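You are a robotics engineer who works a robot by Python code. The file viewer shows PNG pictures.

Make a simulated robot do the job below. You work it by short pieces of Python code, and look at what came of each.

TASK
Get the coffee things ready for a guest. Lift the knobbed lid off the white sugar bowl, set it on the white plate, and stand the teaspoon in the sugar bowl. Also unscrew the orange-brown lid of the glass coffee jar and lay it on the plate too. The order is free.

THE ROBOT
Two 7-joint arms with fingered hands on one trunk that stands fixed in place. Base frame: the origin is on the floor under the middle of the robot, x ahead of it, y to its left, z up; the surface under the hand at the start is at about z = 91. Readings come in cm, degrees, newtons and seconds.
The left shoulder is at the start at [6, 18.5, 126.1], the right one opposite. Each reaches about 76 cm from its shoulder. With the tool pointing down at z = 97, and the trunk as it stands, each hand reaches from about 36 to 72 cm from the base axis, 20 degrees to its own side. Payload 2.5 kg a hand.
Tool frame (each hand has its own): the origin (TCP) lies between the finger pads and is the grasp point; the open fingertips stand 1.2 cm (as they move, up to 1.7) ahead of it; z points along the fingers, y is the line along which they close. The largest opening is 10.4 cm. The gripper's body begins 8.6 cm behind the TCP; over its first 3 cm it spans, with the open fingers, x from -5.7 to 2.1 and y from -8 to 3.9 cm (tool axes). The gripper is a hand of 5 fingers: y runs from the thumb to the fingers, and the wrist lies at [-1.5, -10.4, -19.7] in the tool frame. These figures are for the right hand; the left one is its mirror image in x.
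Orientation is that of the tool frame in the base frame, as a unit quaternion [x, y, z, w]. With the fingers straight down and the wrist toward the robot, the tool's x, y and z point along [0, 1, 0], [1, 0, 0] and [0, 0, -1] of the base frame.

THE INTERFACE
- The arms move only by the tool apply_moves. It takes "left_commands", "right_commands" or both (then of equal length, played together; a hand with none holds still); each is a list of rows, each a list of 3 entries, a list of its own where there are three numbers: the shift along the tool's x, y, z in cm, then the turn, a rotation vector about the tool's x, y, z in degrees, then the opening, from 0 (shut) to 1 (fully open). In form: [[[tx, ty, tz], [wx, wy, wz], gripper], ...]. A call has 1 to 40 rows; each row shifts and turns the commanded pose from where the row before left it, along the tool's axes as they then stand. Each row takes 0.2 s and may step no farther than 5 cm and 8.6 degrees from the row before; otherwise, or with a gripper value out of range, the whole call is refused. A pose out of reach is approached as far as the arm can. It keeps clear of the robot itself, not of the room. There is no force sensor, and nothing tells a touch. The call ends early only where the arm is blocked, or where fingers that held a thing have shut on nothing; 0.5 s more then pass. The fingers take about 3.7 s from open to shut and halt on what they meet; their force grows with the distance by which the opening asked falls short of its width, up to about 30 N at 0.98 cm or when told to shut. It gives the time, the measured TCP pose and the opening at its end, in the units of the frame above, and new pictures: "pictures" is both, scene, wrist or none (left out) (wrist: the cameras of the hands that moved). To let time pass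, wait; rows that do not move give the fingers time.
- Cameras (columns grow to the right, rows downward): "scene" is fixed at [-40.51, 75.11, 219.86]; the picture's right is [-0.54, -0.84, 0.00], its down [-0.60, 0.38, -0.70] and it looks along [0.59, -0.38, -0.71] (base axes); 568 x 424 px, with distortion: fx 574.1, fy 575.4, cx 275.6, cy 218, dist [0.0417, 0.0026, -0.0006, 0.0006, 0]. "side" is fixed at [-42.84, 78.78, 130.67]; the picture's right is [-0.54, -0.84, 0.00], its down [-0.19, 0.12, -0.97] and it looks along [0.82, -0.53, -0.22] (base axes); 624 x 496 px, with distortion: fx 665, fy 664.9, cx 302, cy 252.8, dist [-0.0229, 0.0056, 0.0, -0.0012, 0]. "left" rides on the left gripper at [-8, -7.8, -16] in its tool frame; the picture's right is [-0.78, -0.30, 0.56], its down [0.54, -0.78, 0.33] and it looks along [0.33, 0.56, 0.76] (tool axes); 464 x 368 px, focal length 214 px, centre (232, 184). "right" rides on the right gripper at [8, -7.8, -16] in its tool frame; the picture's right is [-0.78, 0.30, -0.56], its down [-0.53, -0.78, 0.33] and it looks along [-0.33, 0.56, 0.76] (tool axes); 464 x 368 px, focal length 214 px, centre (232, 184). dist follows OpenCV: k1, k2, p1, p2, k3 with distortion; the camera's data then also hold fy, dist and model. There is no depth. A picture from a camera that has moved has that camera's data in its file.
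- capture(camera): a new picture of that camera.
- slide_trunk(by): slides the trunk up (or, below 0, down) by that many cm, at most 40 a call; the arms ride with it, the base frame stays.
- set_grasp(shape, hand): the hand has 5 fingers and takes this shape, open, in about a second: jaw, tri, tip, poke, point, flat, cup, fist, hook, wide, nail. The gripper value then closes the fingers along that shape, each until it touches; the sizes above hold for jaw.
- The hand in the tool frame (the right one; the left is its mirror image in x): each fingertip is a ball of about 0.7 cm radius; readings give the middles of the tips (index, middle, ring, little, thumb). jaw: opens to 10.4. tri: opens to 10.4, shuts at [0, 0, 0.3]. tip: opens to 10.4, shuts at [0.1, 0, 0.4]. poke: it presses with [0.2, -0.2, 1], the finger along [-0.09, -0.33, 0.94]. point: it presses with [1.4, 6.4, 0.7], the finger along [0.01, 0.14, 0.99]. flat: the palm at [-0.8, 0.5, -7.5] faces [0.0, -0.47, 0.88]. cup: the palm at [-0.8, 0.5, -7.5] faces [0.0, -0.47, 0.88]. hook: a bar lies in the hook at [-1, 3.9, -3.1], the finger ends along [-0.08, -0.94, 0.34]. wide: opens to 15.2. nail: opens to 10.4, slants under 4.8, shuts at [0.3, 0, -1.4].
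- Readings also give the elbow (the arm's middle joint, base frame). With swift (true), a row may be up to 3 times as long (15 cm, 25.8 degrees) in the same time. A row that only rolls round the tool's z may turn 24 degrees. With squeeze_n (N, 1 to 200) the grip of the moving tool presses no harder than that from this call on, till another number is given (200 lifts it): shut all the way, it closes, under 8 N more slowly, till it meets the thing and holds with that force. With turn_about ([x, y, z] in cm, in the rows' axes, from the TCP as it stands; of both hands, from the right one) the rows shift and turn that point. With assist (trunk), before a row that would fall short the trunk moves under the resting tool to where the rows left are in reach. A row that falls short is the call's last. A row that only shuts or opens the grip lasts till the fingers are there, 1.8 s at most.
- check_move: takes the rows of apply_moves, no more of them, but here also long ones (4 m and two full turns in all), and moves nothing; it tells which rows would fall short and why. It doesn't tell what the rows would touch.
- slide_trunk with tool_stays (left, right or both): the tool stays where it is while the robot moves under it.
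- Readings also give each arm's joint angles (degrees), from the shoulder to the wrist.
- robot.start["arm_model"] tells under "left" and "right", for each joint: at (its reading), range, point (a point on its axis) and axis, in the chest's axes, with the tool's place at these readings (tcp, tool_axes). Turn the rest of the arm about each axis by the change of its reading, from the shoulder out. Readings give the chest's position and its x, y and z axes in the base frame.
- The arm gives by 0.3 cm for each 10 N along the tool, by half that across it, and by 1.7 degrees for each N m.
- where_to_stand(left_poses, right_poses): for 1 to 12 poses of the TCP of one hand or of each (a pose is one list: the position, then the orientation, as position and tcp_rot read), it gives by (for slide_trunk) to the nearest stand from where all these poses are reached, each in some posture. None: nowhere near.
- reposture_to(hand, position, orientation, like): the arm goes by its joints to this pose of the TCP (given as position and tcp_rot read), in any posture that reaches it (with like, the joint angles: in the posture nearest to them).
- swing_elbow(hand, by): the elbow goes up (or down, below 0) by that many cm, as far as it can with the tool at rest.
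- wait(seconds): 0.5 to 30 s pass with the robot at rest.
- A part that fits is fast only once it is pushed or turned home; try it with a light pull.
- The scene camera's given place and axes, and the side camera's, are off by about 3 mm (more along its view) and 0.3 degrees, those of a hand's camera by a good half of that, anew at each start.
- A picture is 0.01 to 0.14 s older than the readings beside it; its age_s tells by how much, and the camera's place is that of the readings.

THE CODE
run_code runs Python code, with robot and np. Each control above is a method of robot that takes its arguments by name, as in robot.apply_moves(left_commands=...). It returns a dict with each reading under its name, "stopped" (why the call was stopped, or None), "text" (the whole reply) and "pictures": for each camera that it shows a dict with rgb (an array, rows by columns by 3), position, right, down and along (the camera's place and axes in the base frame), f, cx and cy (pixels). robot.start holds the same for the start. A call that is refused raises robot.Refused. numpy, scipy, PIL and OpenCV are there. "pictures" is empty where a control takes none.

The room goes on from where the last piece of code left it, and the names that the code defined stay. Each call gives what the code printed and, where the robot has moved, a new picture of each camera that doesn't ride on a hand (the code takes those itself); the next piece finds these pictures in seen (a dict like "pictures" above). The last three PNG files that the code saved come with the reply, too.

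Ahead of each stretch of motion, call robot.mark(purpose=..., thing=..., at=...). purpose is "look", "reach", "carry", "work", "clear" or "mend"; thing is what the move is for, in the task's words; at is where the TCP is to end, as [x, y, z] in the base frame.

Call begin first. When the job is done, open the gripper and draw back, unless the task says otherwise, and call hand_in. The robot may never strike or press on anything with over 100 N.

Request:
begin()

```text
The code runs in /workdir/runs/start0.
clock: 0.0
left_position: [37.17, 39.24, 121.91]
left_tcp_rot: [0.707, 0.707, 0.0, 0.0]
left_grip_width: 10.37
left_shape: jaw
left_fingertips: [[-0.58, 5.84, 0.26], [1.11, 5.92, 0.36], [2.76, 5.92, 0.02], [4.37, 5.68, -1.88], [0.08, -5.89, 0.15]]
left_joint angles: [7.0, 83.3, 34.1, 108.6, 85.7, -95.6, 14.7]
left_elbow: [7.61, 45.44, 124.23]
right_position: [53.62, 1.24, 123.66]
right_tcp_rot: [0.707, 0.707, 0.0, -0.001]
right_grip_width: 10.37
right_shape: jaw
right_fingertips: [[0.57, 5.86, 0.29], [-1.14, 5.92, 0.43], [-2.87, 5.95, 0.05], [-4.24, 5.78, -1.88], [-0.09, -6.0, 0.17]]
right_joint angles: [106.8, 11.1, -77.5, 73.5, -111.4, 92.1, -120.2]
right_elbow: [31.63, -21.92, 134.28]
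trunk travel left (down, up): [-65.6, 28.4]
chest position: [-0.03, 0.02, 126.06]
chest axes: [[1.0, 0.0, 0.0], [0.0, 1.0, 0.0], [0.0, 0.0, 1.0]]
at 0 s; pictures: scene, side
```

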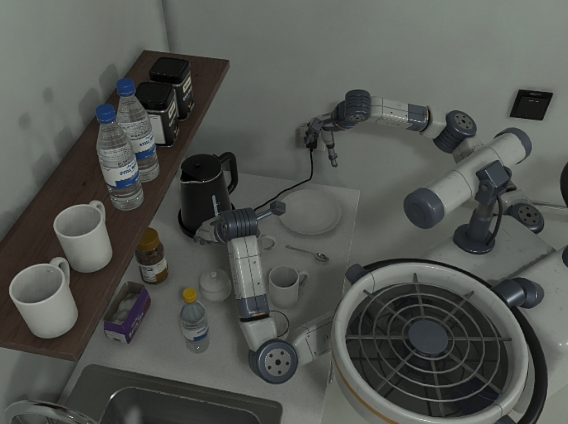

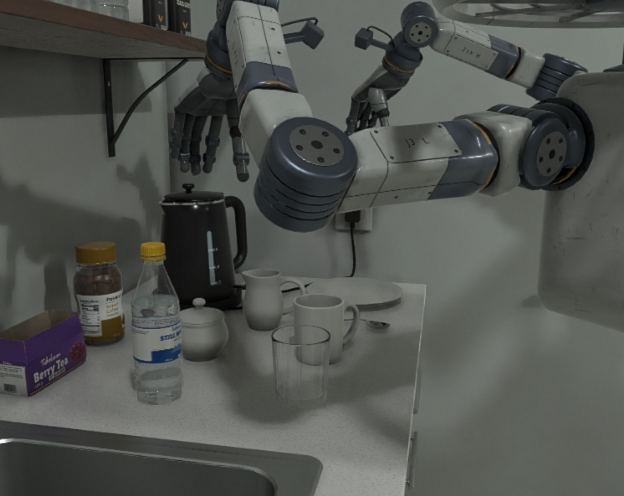

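```python
from PIL import Image
import cv2, json
print(robot.start.keys())
print(robot.start['arm_model'])
P0={}
for c in ['scene','side','left','right']:
    r=robot.capture(camera=c)
    P0[c]=r['pictures'][c]
    print(c,{k:v for k,v in P0[c].items() if k!='rgb'})
def save(p,name,crop=None,s=2):
    im=p['rgb'] if isinstance(p,dict) else p
    if crop: im=im[crop[1]:crop[3],crop[0]:crop[2]]
    im=cv2.resize(im,None,fx=s,fy=s,interpolation=cv2.INTER_CUBIC)
    Image.fromarray(im).save(name)
save(P0['left'],'l.png');save(P0['right'],'r.png');save(P0['scene'],'s.png',(90,140,370,380),4)
```

```text
dict_keys(['stopped', 'text', 'clock', 'left_position', 'left_tcp_rot', 'left_grip_width', 'left_shape', 'left_fingertips', 'left_joint angles', 'left_elbow', 'right_position', 'right_tcp_rot', 'right_grip_width', 'right_shape', 'right_fingertips', 'right_joint angles', 'right_elbow', 'trunk travel left (down, up)', 'chest position', 'chest axes', 'pictures', 'arm_model'])
{'left': {'at': [7.02, 83.27, 34.09, 108.56, 85.71, -95.56, 14.72], 'range': [[-66.0, 170.0], [-23.0, 147.0], [-147.0, 147.0], [2.0, 144.0], [-164.0, 164.0], [-115.0, 115.0], [-172.0, 172.0]], 'point': [[6.0, 12.62, 0.0], [6.0, 18.5, 0.0], [6.12, 26.54, -0.94], [7.89, 45.44, -1.83], [14.31, 45.26, 3.83], [26.87, 40.77, 15.44], [30.18, 40.77, 11.04]], 'axis': [[0.0, -1.0, 0.0], [0.9925, 0.0, 0.1222], [-0.0143, -0.9931, 0.1164], [0.6568, -0.0971, -0.7478], [-0.7102, 0.2538, -0.6567], [-0.2037, -0.9669, -0.1534], [-0.6019, 0.0001, 0.7986]], 'slides': [False, False, False, False, False, False, False], 'tcp': [37.31, 39.27, -4.29], 'tool_axes': [[0.0008, 1.0, 0.0005], [1.0, -0.0008, 0.0001], [0.0001, 0.0005, -1.0]]}, 'right': {'at': [106.81, 11.14, -77.49, 73.53, -111.35, 92.1, -120.17], 'range': [[-66.0, 170.0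], [-23.0, 147.0], [-147.0, 147.0], [2.0, 144.0], [-164.0, 164.0], [-115.0, 115.0], [-172.0, 172.0]], 'point': [[6.0, -12.62, 0.0], [6.0, -18.5, 0.0], [13.61, -20.07, 2.3], [31.59, -21.8, 8.19], [36.48, -15.53, 11.34], [43.19, -0.26, 17.21], [46.5, -0.26, 12.81]], 'axis': [[0.0, -1.0, 0.0], [0.2893, 0.0, -0.9572], [0.9392, -0.1933, 0.2838], [-0.3225, -0.2125, 0.9224], [0.3793, 0.8638, 0.3317], [-0.6903, 0.5029, -0.5202], [0.6018, -0.0001, -0.7987]], 'slides': [False, False, False, False, False, False, False], 'tcp': [53.64, 1.24, -2.52], 'tool_axes': [[0.0004, 1.0, 0.0002], [1.0, -0.0004, 0.0], [0.0, 0.0002, -1.0]]}}
scene {'position': array([-40.51,  75.11, 219.86]), 'right': array([-0.536 , -0.8442,  0.    ]), 'down': array([-0.6023,  0.3824, -0.7007]), 'along': array([ 0.5916, -0.3756, -0.7134]), 'f': 574.1, 'cx': 275.6, 'cy': 218.0, 'fy': 575.4, 'dist': array([ 0.0417,  0.0026, -0.0006,  0.0006,  0.    ]), 'model': 'radial', 'age_s': 0.105}
side {'position': array([-42.84,  78.78, 130.67]), 'right': array([-0.5443, -0.8389,  0.    ]), 'down': array([-0.1867,  0.1211, -0.9749]), 'along': array([ 0.8179, -0.5306, -0.2225]), 'f': 665.0, 'cx': 302.0, 'cy': 252.8, 'fy': 664.9, 'dist': array([-0.0229,  0.0056,  0.    , -0.0012,  0.    ]), 'model': 'radial', 'age_s': 0.102}
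left {'position': array([ 29.45,  31.39, 137.74]), 'right': array([-0.2969, -0.7758, -0.5567]), 'down': array([-0.777 ,  0.5351, -0.3315]), 'along': array([ 0.5551,  0.3342, -0.7617]), 'f': 213.6, 'cx': 232.0, 'cy': 184.0, 'age_s': 0.037}
right {'position': array([ 45.99,   9.16, 139.74]), 'right': array([ 0.2967, -0.7777,  0.5542]), 'down': array([-0.7779, -0.5335, -0.3321]), 'along': array([ 0.5539, -0.3327, -0.7632]), 'f': 213.6, 'cx': 232.0, 'cy': 184.0, 'age_s': 0.039}
at 0 s; pictures: l.png, r.png, s.png
```

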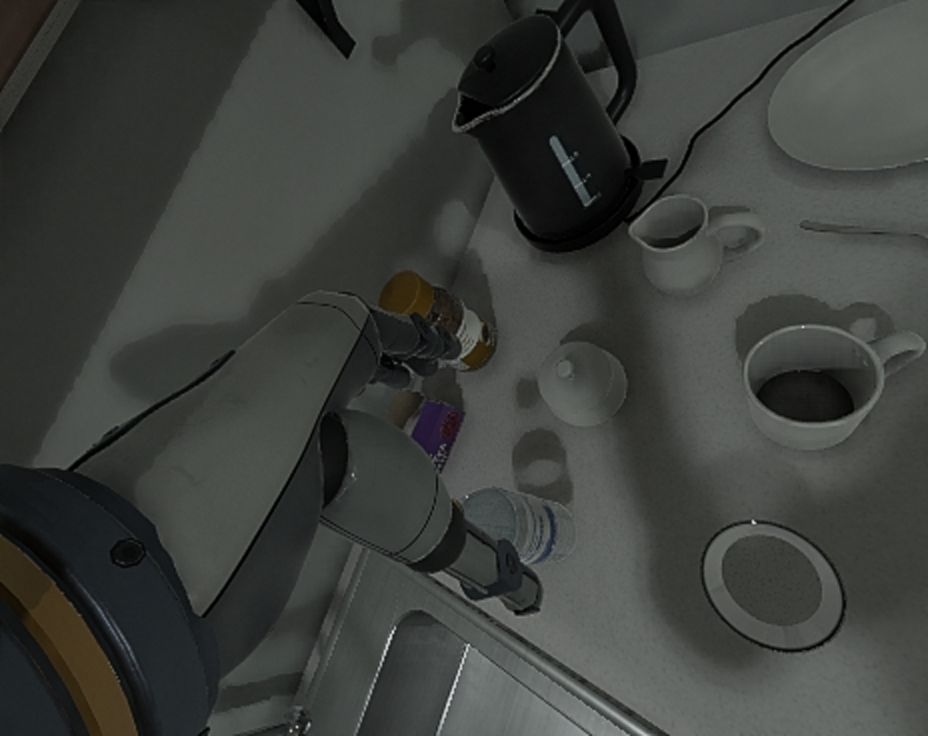

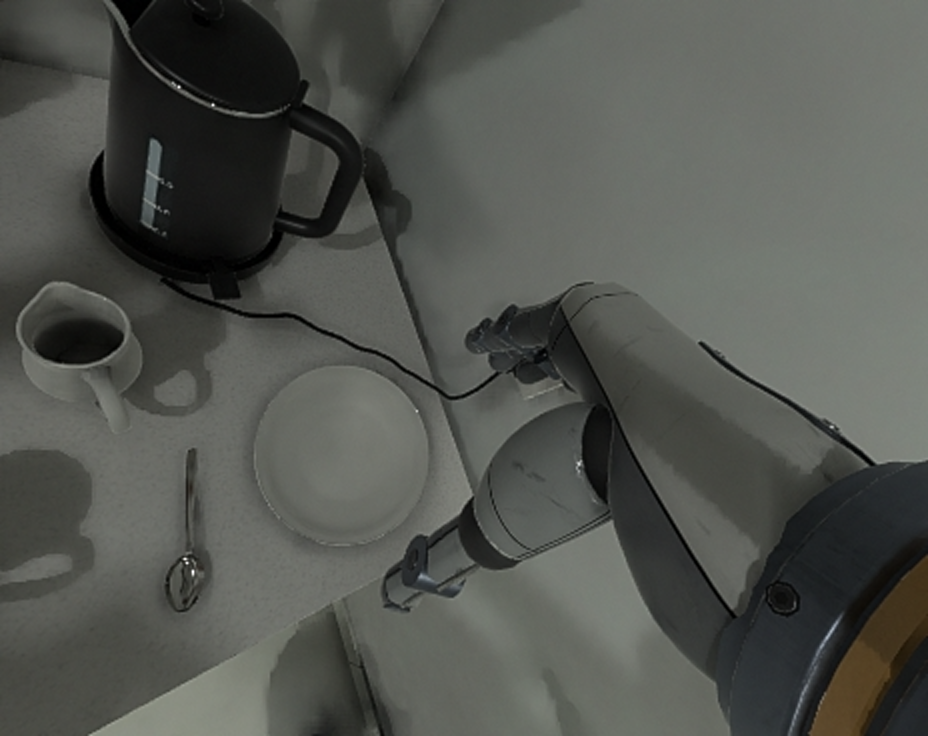

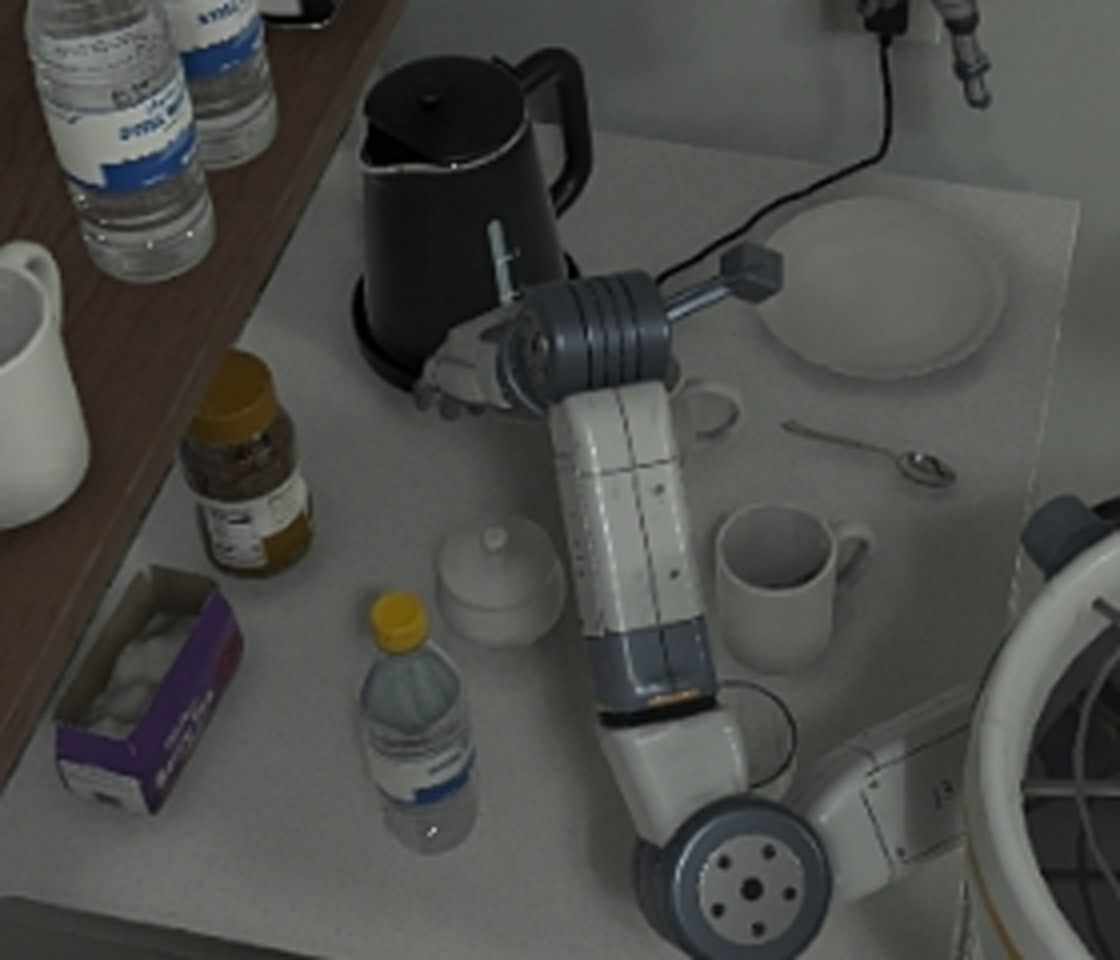

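```python
from scipy.spatial.transform import Rotation as R, Slerp
def Kd(p):
    K=np.array([[p['f'],0,p['cx']],[0,p.get('fy',p['f']),p['cy']],[0,0,1.]])
    d=np.array(p.get('dist',np.zeros(5)),float)
    return K,d
def ray(p,u,v):
    K,d=Kd(p)
    x,y=cv2.undistortPoints(np.array([[[u,v]]],float),K,d)[0,0]
    r=x*np.array(p['right'])+y*np.array(p['down'])+np.array(p['along'])
    return np.array(p['position'],float),r/np.linalg.norm(r)
def onz(p,u,v,z):
    o,r=ray(p,u,v); return o+r*(z-o[2])/r[2]
def proj(p,X):
    X=np.atleast_2d(np.array(X,float))-p['position']
    c=np.stack([X@p['right'],X@p['down'],X@p['along']],1)
    K,d=Kd(p)
    return cv2.projectPoints(c,np.zeros(3),np.zeros(3),K,d)[0][:,0,:]
def tri(*obs):
    A=np.zeros((3,3));b=np.zeros(3);rs=[]
    for p,u,v in obs:
        o,r=ray(p,u,v);M=np.eye(3)-np.outer(r,r);A+=M;b+=M@o;rs.append((o,M))
    X=np.linalg.solve(A,b)
    return X.round(2),[round(float(np.linalg.norm(M@(X-o))),2) for o,M in rs]
def view(p,name,crop=None,s=4,gain=1.5,pts=None,lines=None,step=10):
    im=p['rgb']
    if crop is None: crop=(0,0,im.shape[1],im.shape[0])
    im=im[crop[1]:crop[3],crop[0]:crop[2]]
    im=np.clip(im.astype(float)*gain,0,255).astype(np.uint8)
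    im=np.ascontiguousarray(cv2.resize(im,None,fx=s,fy=s,interpolation=cv2.INTER_CUBIC))
    f=lambda u,v:(int(round((u-crop[0]+.5)*s)),int(round((v-crop[1]+.5)*s)))
    for u in range((crop[0]//step+1)*step,crop[2],step):
        x,_=f(u,0);cv2.line(im,(x,0),(x,7),(255,255,0),1);cv2.putText(im,str(u),(x-12,19),0,0.38,(255,255,0),1)
    for v in range((crop[1]//step+1)*step,crop[3],step):
        _,y=f(0,v);cv2.line(im,(0,y),(7,y),(255,255,0),1);cv2.putText(im,str(v),(9,y+4),0,0.38,(255,255,0),1)
    if pts is not None:
        for u,v in proj(p,pts): cv2.circle(im,f(u,v),2,(255,0,0),-1)
    if lines is not None:
        for L in lines:
            q=np.array([f(u,v) for u,v in proj(p,L)],np.int32)
            cv2.polylines(im,[q],False,(0,255,0),1)
    if name: Image.fromarray(im).save(name)
    return im
def circ(c,r,z=None,n=48):
    t=np.linspace(0,2*np.pi,n+1)
    return np.stack([c[0]+r*np.cos(t),c[1]+r*np.sin(t),np.full(n+1,c[2] if z is None else z)],1)
view(P0['side'],'a.png',(50,220,260,420),5)
view(P0['left'],'b.png',(170,110,340,290),6,gain=2)
view(P0['right'],'c.png',(50,170,230,320),6,gain=1.8)
```

```text
at 0 s; pictures: a.png, b.png, c.png
```

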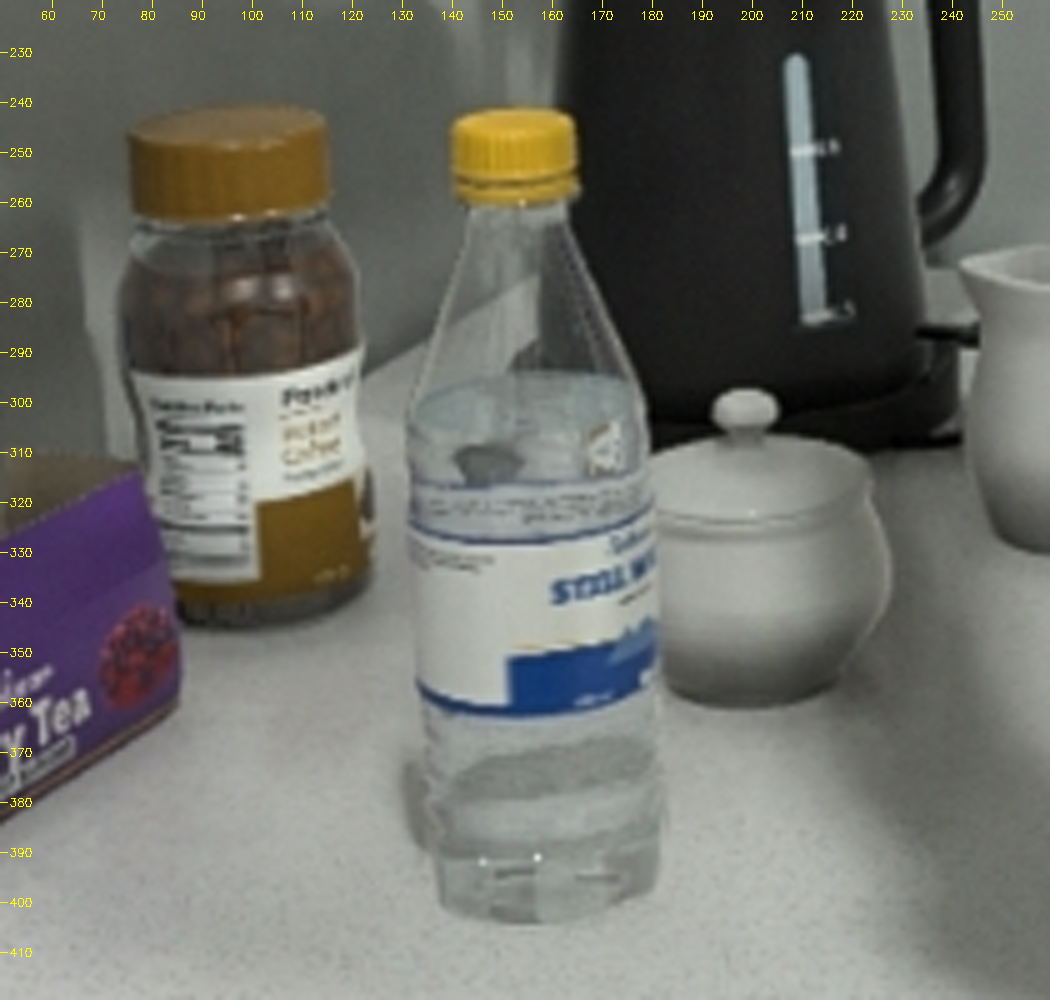

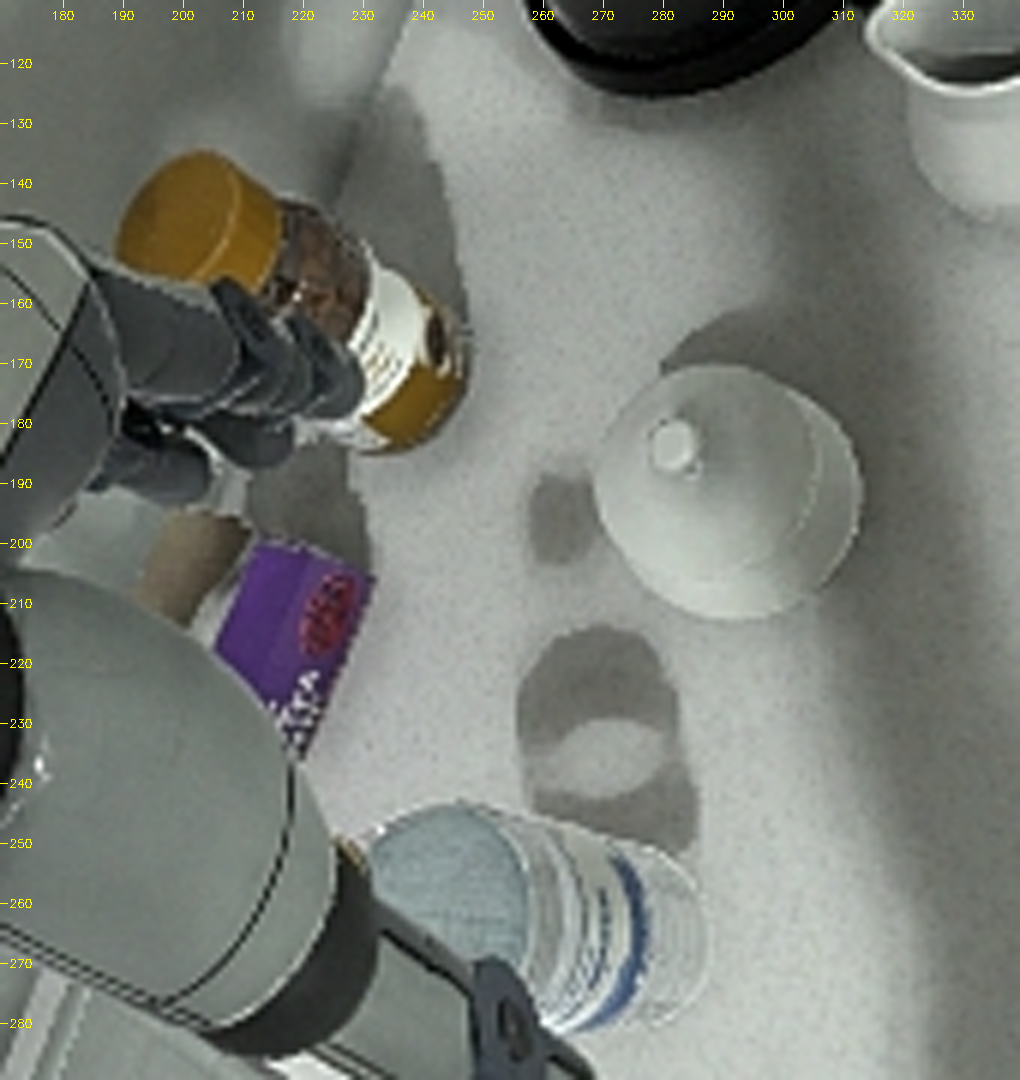

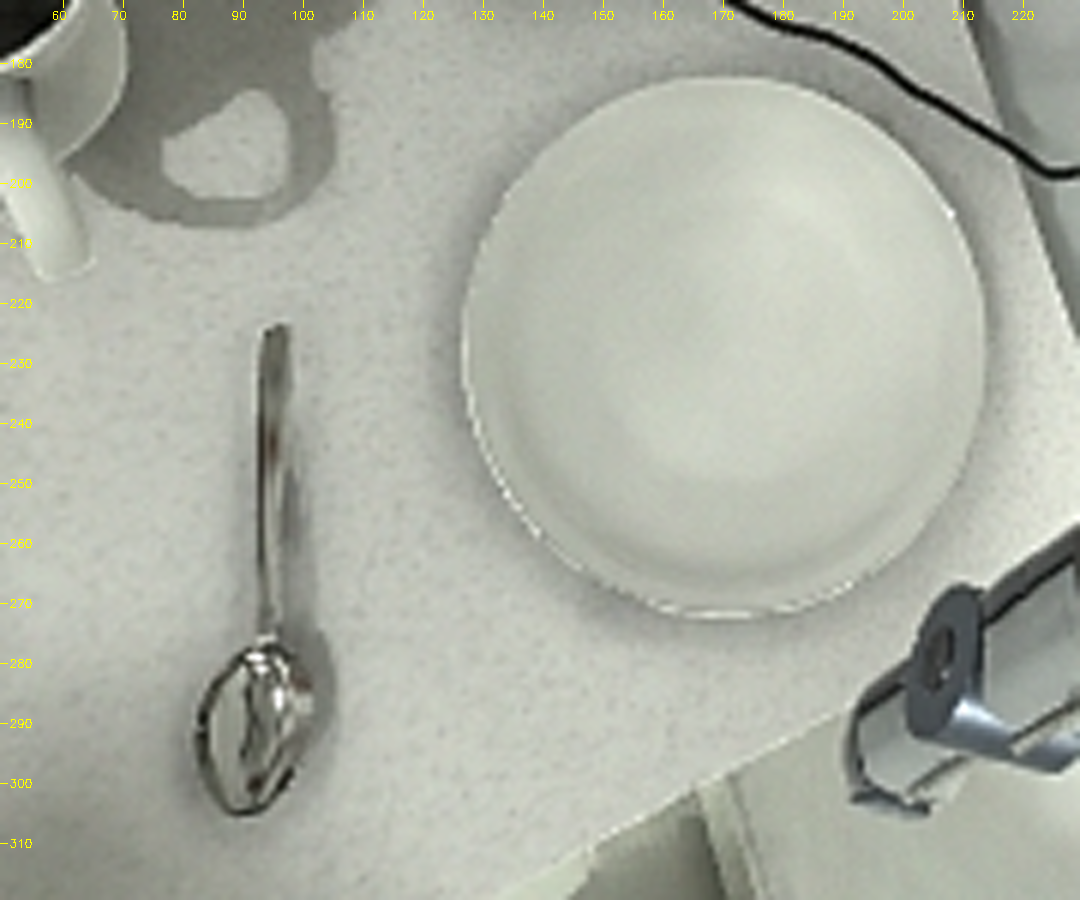

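```python
S,D,L,Rr=P0['scene'],P0['side'],P0['left'],P0['right']
sc=lambda x,y:(S,90+x/4-.5,140+y/4-.5)
print('knob',tri(sc(494,538),(D,198.7,301.3),(L,281.5,183.5)))
print('jar lid top',tri(sc(232,383),(D,95.3,245.5),(L,199,146.5)))
print('bottle cap top',tri(sc(398,612),(D,152.3,244)))
print('spoon handle end',tri(sc(782,426),(Rr,95.7,223.5),(L,400,112)))
print('spoon tip',tri(sc(956,481),(Rr,90,305.5),(D,390,325)))
print('plate',tri(sc(878,286),(Rr,170,227),(D,352,291)))
print('kettle knob',tri(sc(430,98),(D,188,186),(L,242,28),(Rr,102,2)))
print('mug rim',tri(sc(776,546),(D,319,301),(L,406,186)))
print('glass rim',tri((D,301,335),(L,386,292)))
print('jug rim',tri((D,262,273),(L,335,111),(Rr,38,163)))
print('counter corner',tri(sc(1080,202),(D,426,285)))
view(P0['side'],'a.png',(230,250,440,420),5)
view(P0['scene'],'b.png',None,2,step=20)
view(P0['side'],'c.png',None,2,step=20)
```

```text
knob (array([ 50.1 ,  37.69, 100.07]), [0.33, 0.19, 0.18])
jar lid top (array([ 65.35,  48.76, 107.64]), [0.54, 0.41, 0.17])
bottle cap top (array([ 38.98,  48.75, 112.46]), [0.23, 0.23])
spoon handle end (array([54.78, 11.64, 91.14]), [0.35, 0.36, 0.33])
spoon tip (array([42.81,  4.49, 92.05]), [0.49, 0.37, 0.18])
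plate (array([60.95, -1.16, 93.22]), [0.76, 0.41, 0.51])
kettle knob (array([ 77.11,  27.22, 114.59]), [0.38, 0.1, 0.33, 0.47])
mug rim (array([ 39.02,  22.31, 100.4 ]), [0.33, 0.21, 0.21])
glass rim (array([ 28.06,  32.79, 100.07]), [0.13, 0.13])
jug rim (array([ 57.1 ,  22.46, 100.8 ]), [0.06, 0.3, 0.29])
counter corner (array([ 63.16, -23.54,  90.2 ]), [0.14, 0.14])
at 0 s; pictures: a.png, b.png, c.png
```

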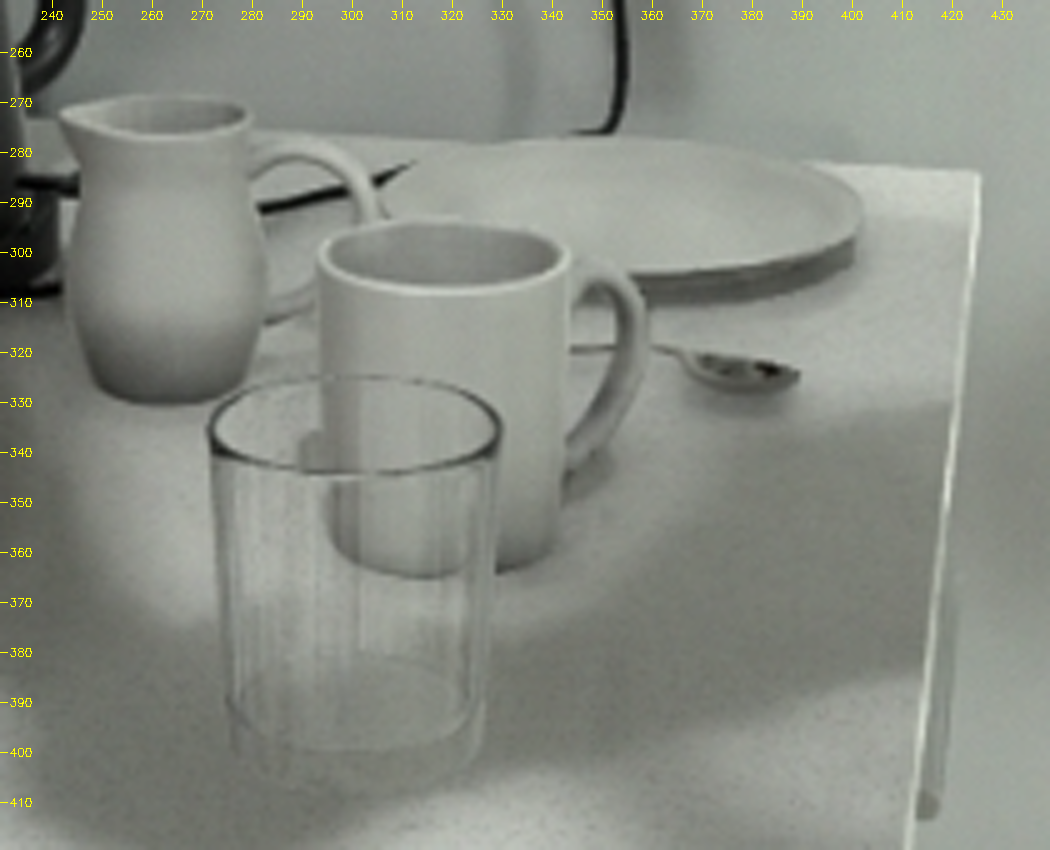

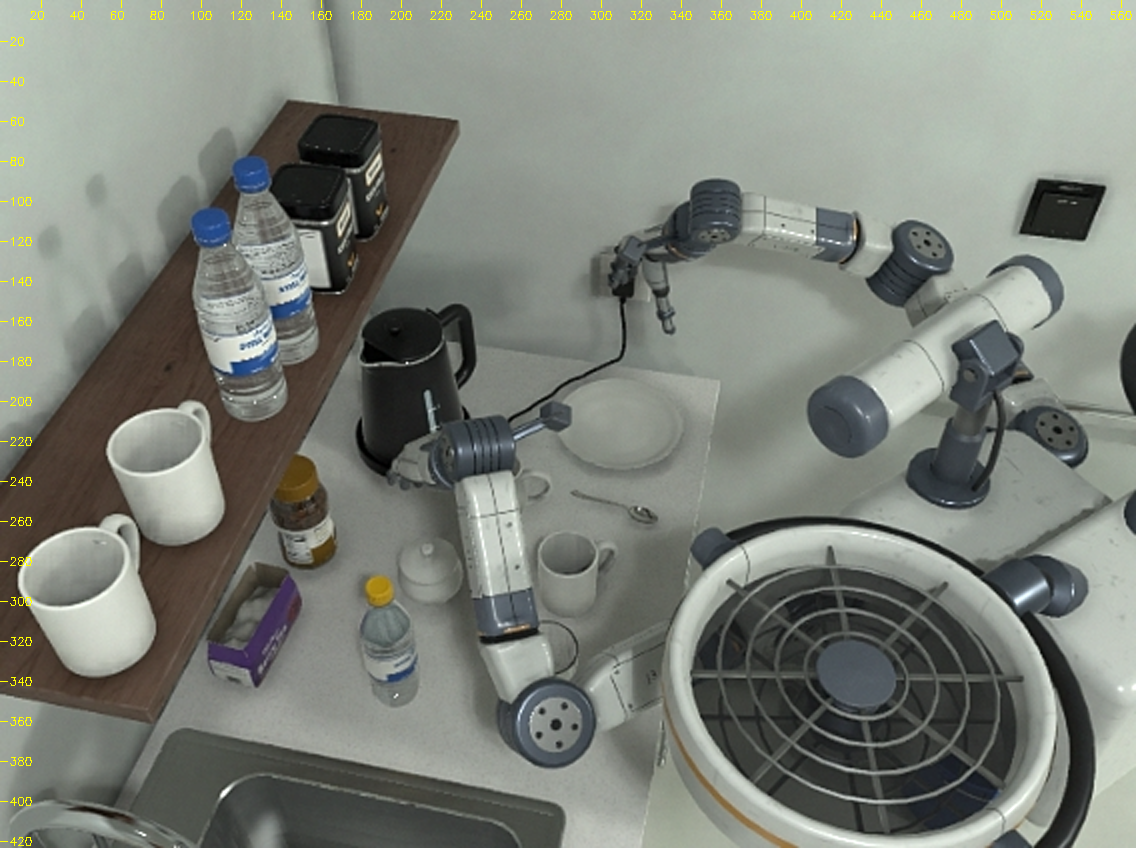

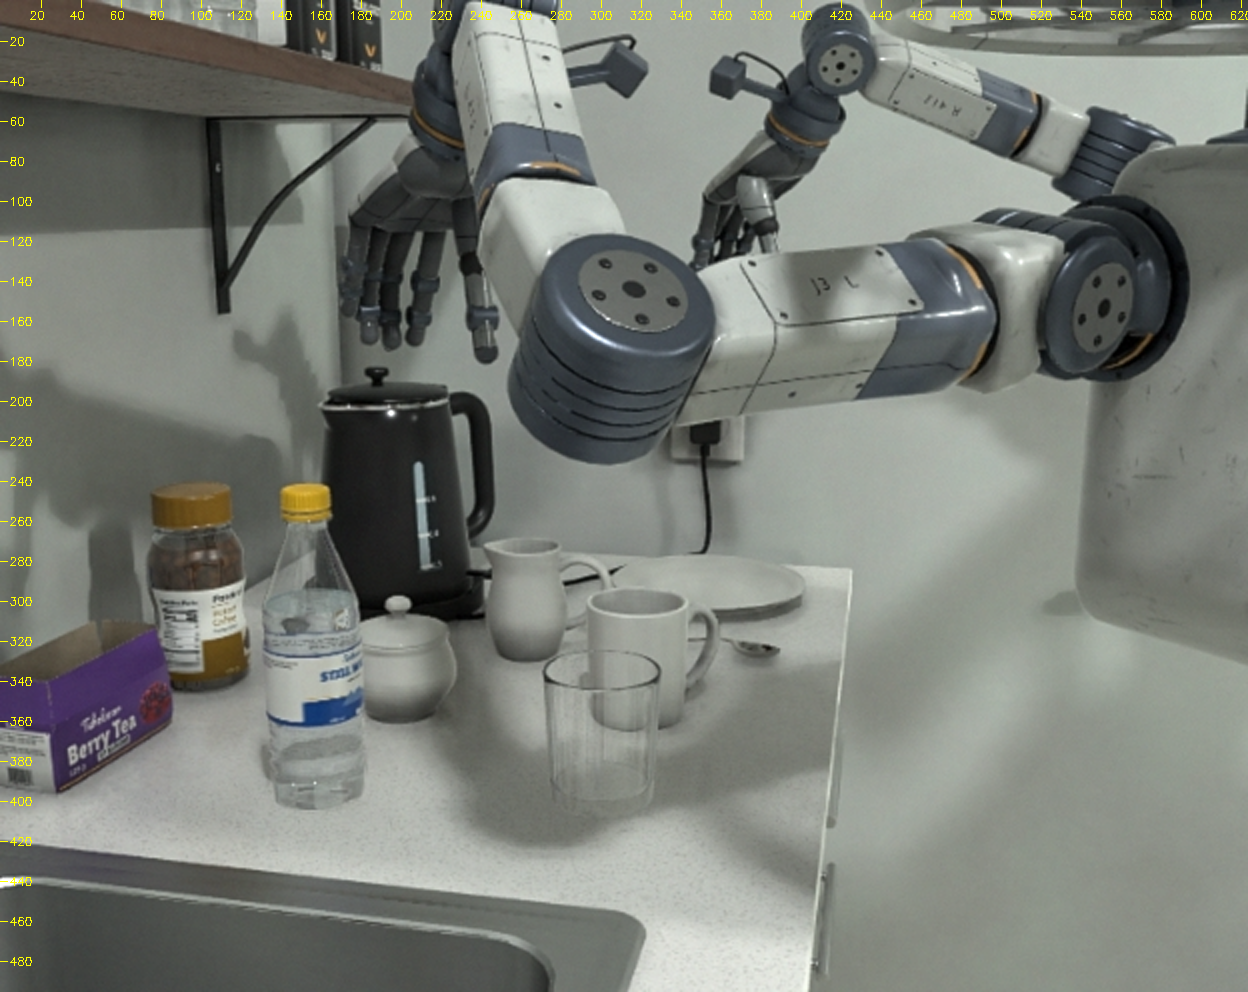

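```python
np.set_printoptions(precision=2,suppress=True,linewidth=150)
print('counter front edge',onz(S,359.5,190,91),onz(S,348,263,91),onz(D,425.5,284.5,91),onz(D,405,490,91),onz(Rr,45,367,91),onz(Rr,190,288,91))
print('back edge',onz(L,232,125,91),onz(L,180,275,91),onz(S,60,400,91),onz(Rr,0,30,91))
print('side wall',onz(Rr,185,95,91),onz(Rr,235,240,91))
print('tea box bottom', onz(S,90+155/4,140+815/4,91),onz(S,90+243/4,140+660/4,91),onz(S,90+65/4,140+795/4,91),onz(D,28,396,91),onz(D,86,361,91))
print('tea top',tri(sc(137,742),(D,24,341)),tri(sc(216,583),(D,78,314)),tri(sc(150,566),(D,48,310)))
for z in [134,136,138,140,142]:
    print(z,'shelf',onz(S,229,60,z),onz(S,77,355,z),onz(S,143,50,z),onz(D,205,40,z),onz(D,40,0,z))
JAR=np.array([65.35,48.76]);SB=np.array([50.1,37.69]);PL=np.array([60.95,-1.16])
lines=[circ(JAR,3.25,107.6),circ(JAR,3.25,105),circ(JAR,4,102),circ(JAR,4,92.5),circ(SB,3.9,97.5),circ(SB,1.05,100.1),circ(SB,4.6,95),circ(SB,3,91),circ(PL,10,93)]
a=view(D,None,(60,230,240,370),5,lines=lines);b=view(S,None,(120,215,240,315),7,lines=lines)
Image.fromarray(np.hstack([a,b])).save('a.png')
view(L,'b.png',(170,110,340,230),6,gain=2,lines=lines)
a=view(Rr,None,(110,170,230,290),5,lines=lines);b=view(S,None,(260,165,360,265),6,lines=lines);c=view(D,None,(290,240,410,360),5,lines=lines)
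Image.fromarray(np.hstack([a,b,c])).save('c.png')
```

```text
counter front edge [ 62.42 -23.03  91.  ] [39.51 -0.73 91.  ] [ 61.52 -21.61  91.  ] [ 3.4 35.9 91. ] [34.15  5.7  91.  ] [ 51.5  -11.56  91.  ]
back edge [83.14 44.39 91.  ] [47.5  77.13 91.  ] [42.66 83.2  91.  ] [80.3  47.98 91.  ]
side wall [99.04 13.12 91.  ] [ 66.48 -18.81  91.  ]
tea box bottom [48.34 63.62 91.  ] [56.56 53.91 91.  ] [52.89 67.94 91.  ] [48.95 64.34 91.  ] [57.46 54.04 91.  ]
tea top (array([48.53, 63.77, 99.12]), [0.44, 0.44]) (array([57.71, 54.41, 98.73]), [0.21, 0.21]) (array([61.15, 57.83, 99.07]), [0.45, 0.45])
134 shelf [ 91.1    7.33 134.  ] [ 21.34  75.61 134.  ] [109.22  25.85 134.  ] [ -7.53  62.29 134.  ] [-18.35  73.35 134.  ]
136 shelf [ 88.04   8.9  136.  ] [ 19.9   75.59 136.  ] [105.74  27.   136.  ] [ 13.69  52.39 136.  ] [ -3.64  70.09 136.  ]
138 shelf [ 84.97  10.48 138.  ] [ 18.46  75.58 138.  ] [102.25  28.14 138.  ] [ 34.9   42.49 138.  ] [ 11.07  66.83 138.  ]
140 shelf [ 81.9   12.06 140.  ] [ 17.02  75.57 140.  ] [ 98.76  29.29 140.  ] [ 56.11  32.59 140.  ] [ 25.78  63.57 140.  ]
142 shelf [ 78.84  13.64 142.  ] [ 15.58  75.56 142.  ] [ 95.27  30.44 142.  ] [ 77.32  22.69 142.  ] [ 40.49  60.31 142.  ]
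at 0 s; pictures: a.png, b.png, c.png
```

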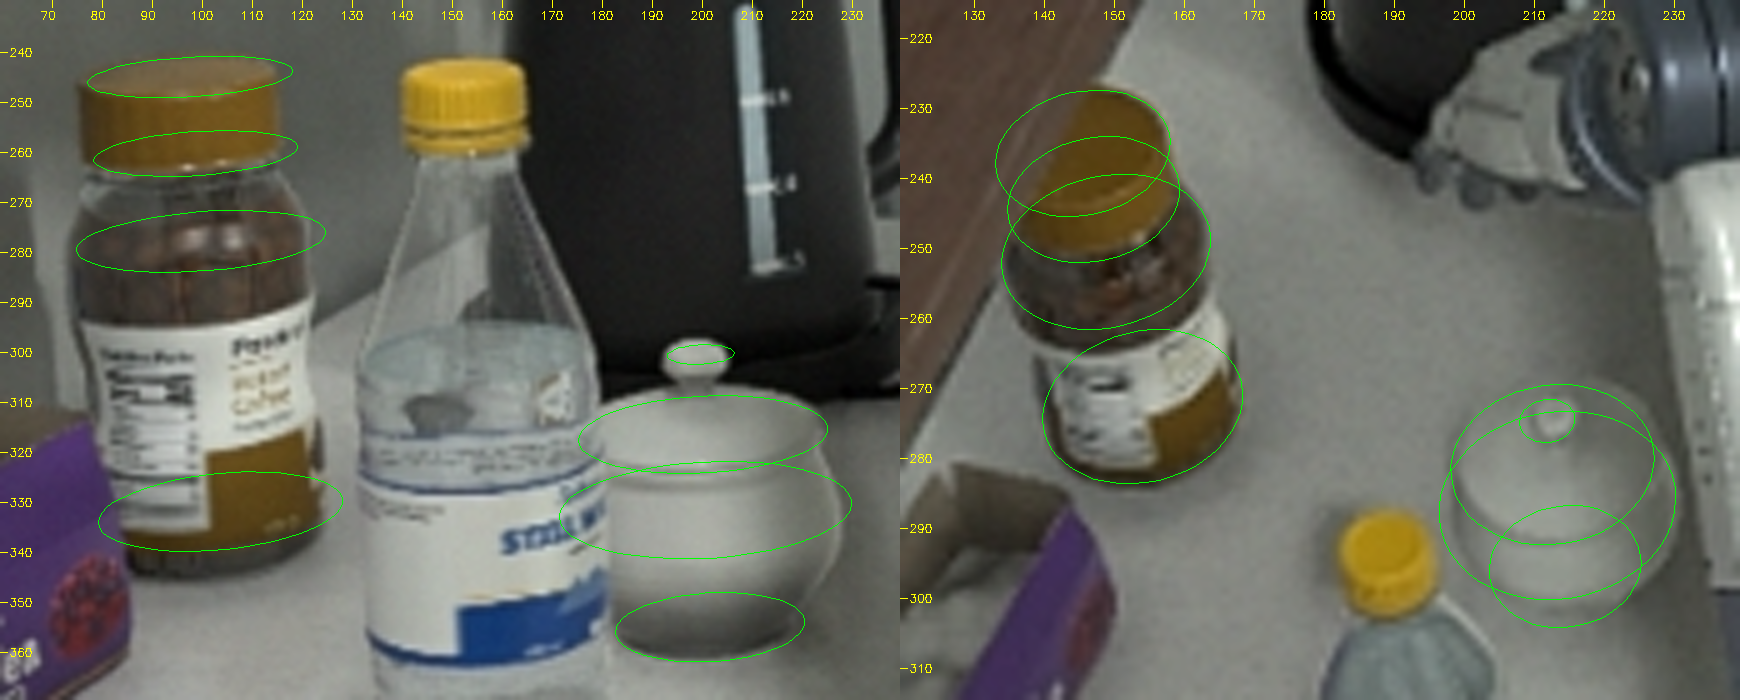

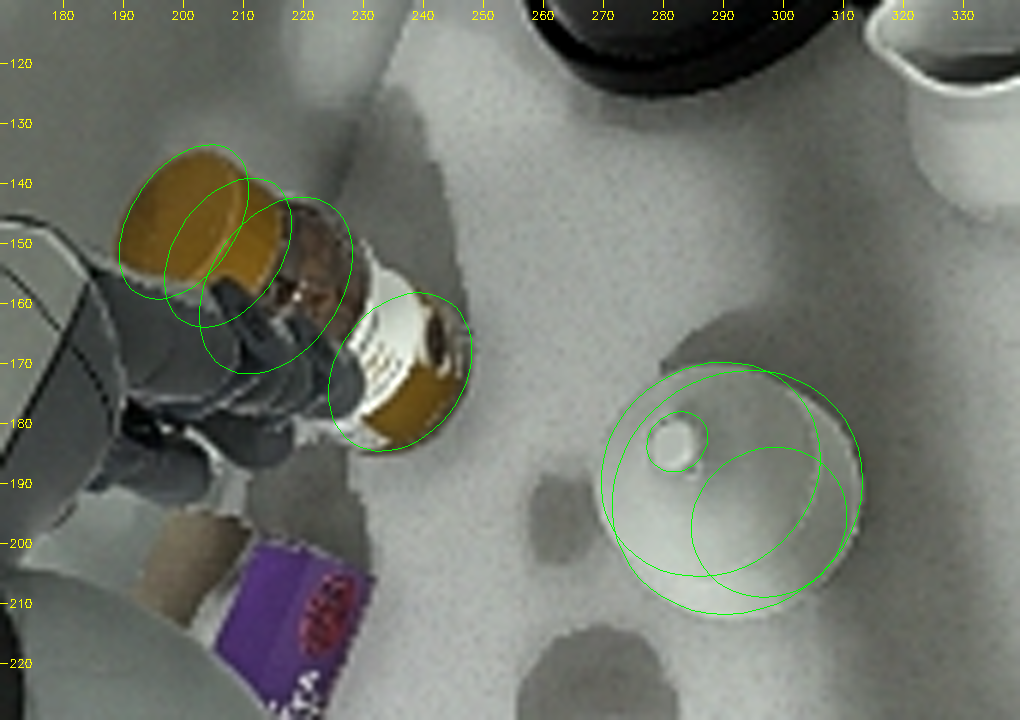

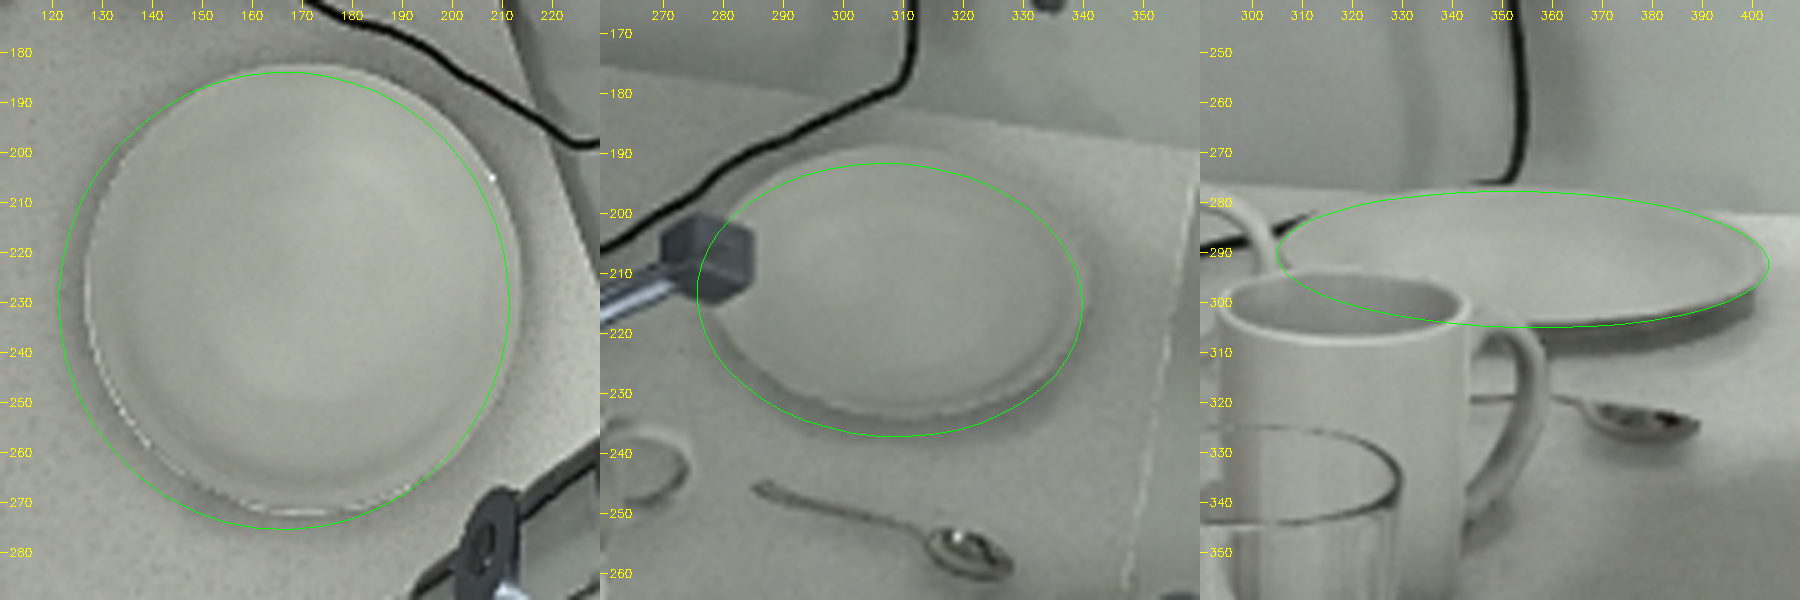

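```python
AM=robot.start['arm_model']
ST=dict(robot.start)
def fk(h,q,chest=None):
    m=AM[h]; chest=np.array(ST['chest position'] if chest is None else chest,float)
    Rm=np.eye(3);t=np.zeros(3);pts=[];axs=[]
    for i in range(7):
        p=np.array(m['point'][i]);a=np.array(m['axis'][i]);a=a/np.linalg.norm(a)
        pts.append(Rm@p+t+chest);axs.append(Rm@a)
        th=np.radians(q[i]-m['at'][i]);K=np.array([[0,-a[2],a[1]],[a[2],0,-a[0]],[-a[1],a[0],0]])
        Ri=np.eye(3)+np.sin(th)*K+(1-np.cos(th))*K@K
        t=t+Rm@(p-Ri@p);Rm=Rm@Ri
    T=R.from_matrix(np.array(m['tool_axes']).T).as_matrix()
    return Rm@np.array(m['tcp'])+t+chest,Rm@T,np.array(pts),np.array(axs)
def pose(h): return np.array(ST[h+'_position'],float),R.from_quat(ST[h+'_tcp_rot']).as_matrix()
for h in ['left','right']:
    p,T,pts,_=fk(h,ST[h+'_joint angles']);print(p,pts[3],pts[5])
r=robot.check_move(left_commands=[[[0,5,5],[0,0,0],1.0],[[0,5,5],[0,0,20],1.0]])
print(r)
r=robot.check_move(left_commands=[[[0,45,5],[0,0,0],1.0]])
print(r)
print([m for m in dir(robot) if not m.startswith('_')])
```

```text
[ 37.26  39.29 121.77] [  7.86  45.46 124.24] [ 26.84  40.77 141.51]
[ 53.62   1.27 123.53] [ 31.56 -21.76 134.25] [ 43.16  -0.22 143.26]
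{'stopped': None, 'text': 'every row is in reach\nleft fingertips at the last pose, as now bent (base frame): [[52.6, 36.7, 111.5], [53.2, 38.3, 111.4], [53.9, 39.8, 111.8], [54.1, 41.4, 113.7], [41.8, 41.3, 111.6]]', 'every row is in reach': '', 'left fingertips at the last pose, as now bent (base frame)': [[52.6, 36.7, 111.5], [53.2, 38.3, 111.4], [53.9, 39.8, 111.8], [54.1, 41.4, 113.7], [41.8, 41.3, 111.6]], 'pictures': {}}
{'stopped': None, 'text': 'left hand would fall short: row 1 (row 1: joint 1, 2 at its end (1 is at the shoulder); short by 19.9 cm and 0.0 degrees; no clear posture reaches the last pose from here; with assist the robot looks for a place from which the rows are in reach)\nleft fingertips at the last pose, as now bent (base frame): [[88.1, 38.6, 116.5], [88.2, 40.3, 116.4], [88.3, 42.0, 116.8], [88.0, 43.5, 118.7], [76.4, 39.2, 116.6]]', 'left hand would fall short': 'row 1 (row 1: joint 1, 2 at its end (1 is at the shoulder); short by 19.9 cm and 0.0 degrees; no clear posture reaches the last pose from here; with assist the robot looks for a place from which the rows are in reach)', 'left fingertips at the last pose, as now bent (base frame)': [[88.1, 38.6, 116.5], [88.2, 40.3, 116.4], [88.3, 42.0, 116.8], [88.0, 43.5, 118.7], [76.4, 39.2, 116.6]], 'pictures': {}}
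['Refused', 'start']
at 0 s; pictures: scene, side
```

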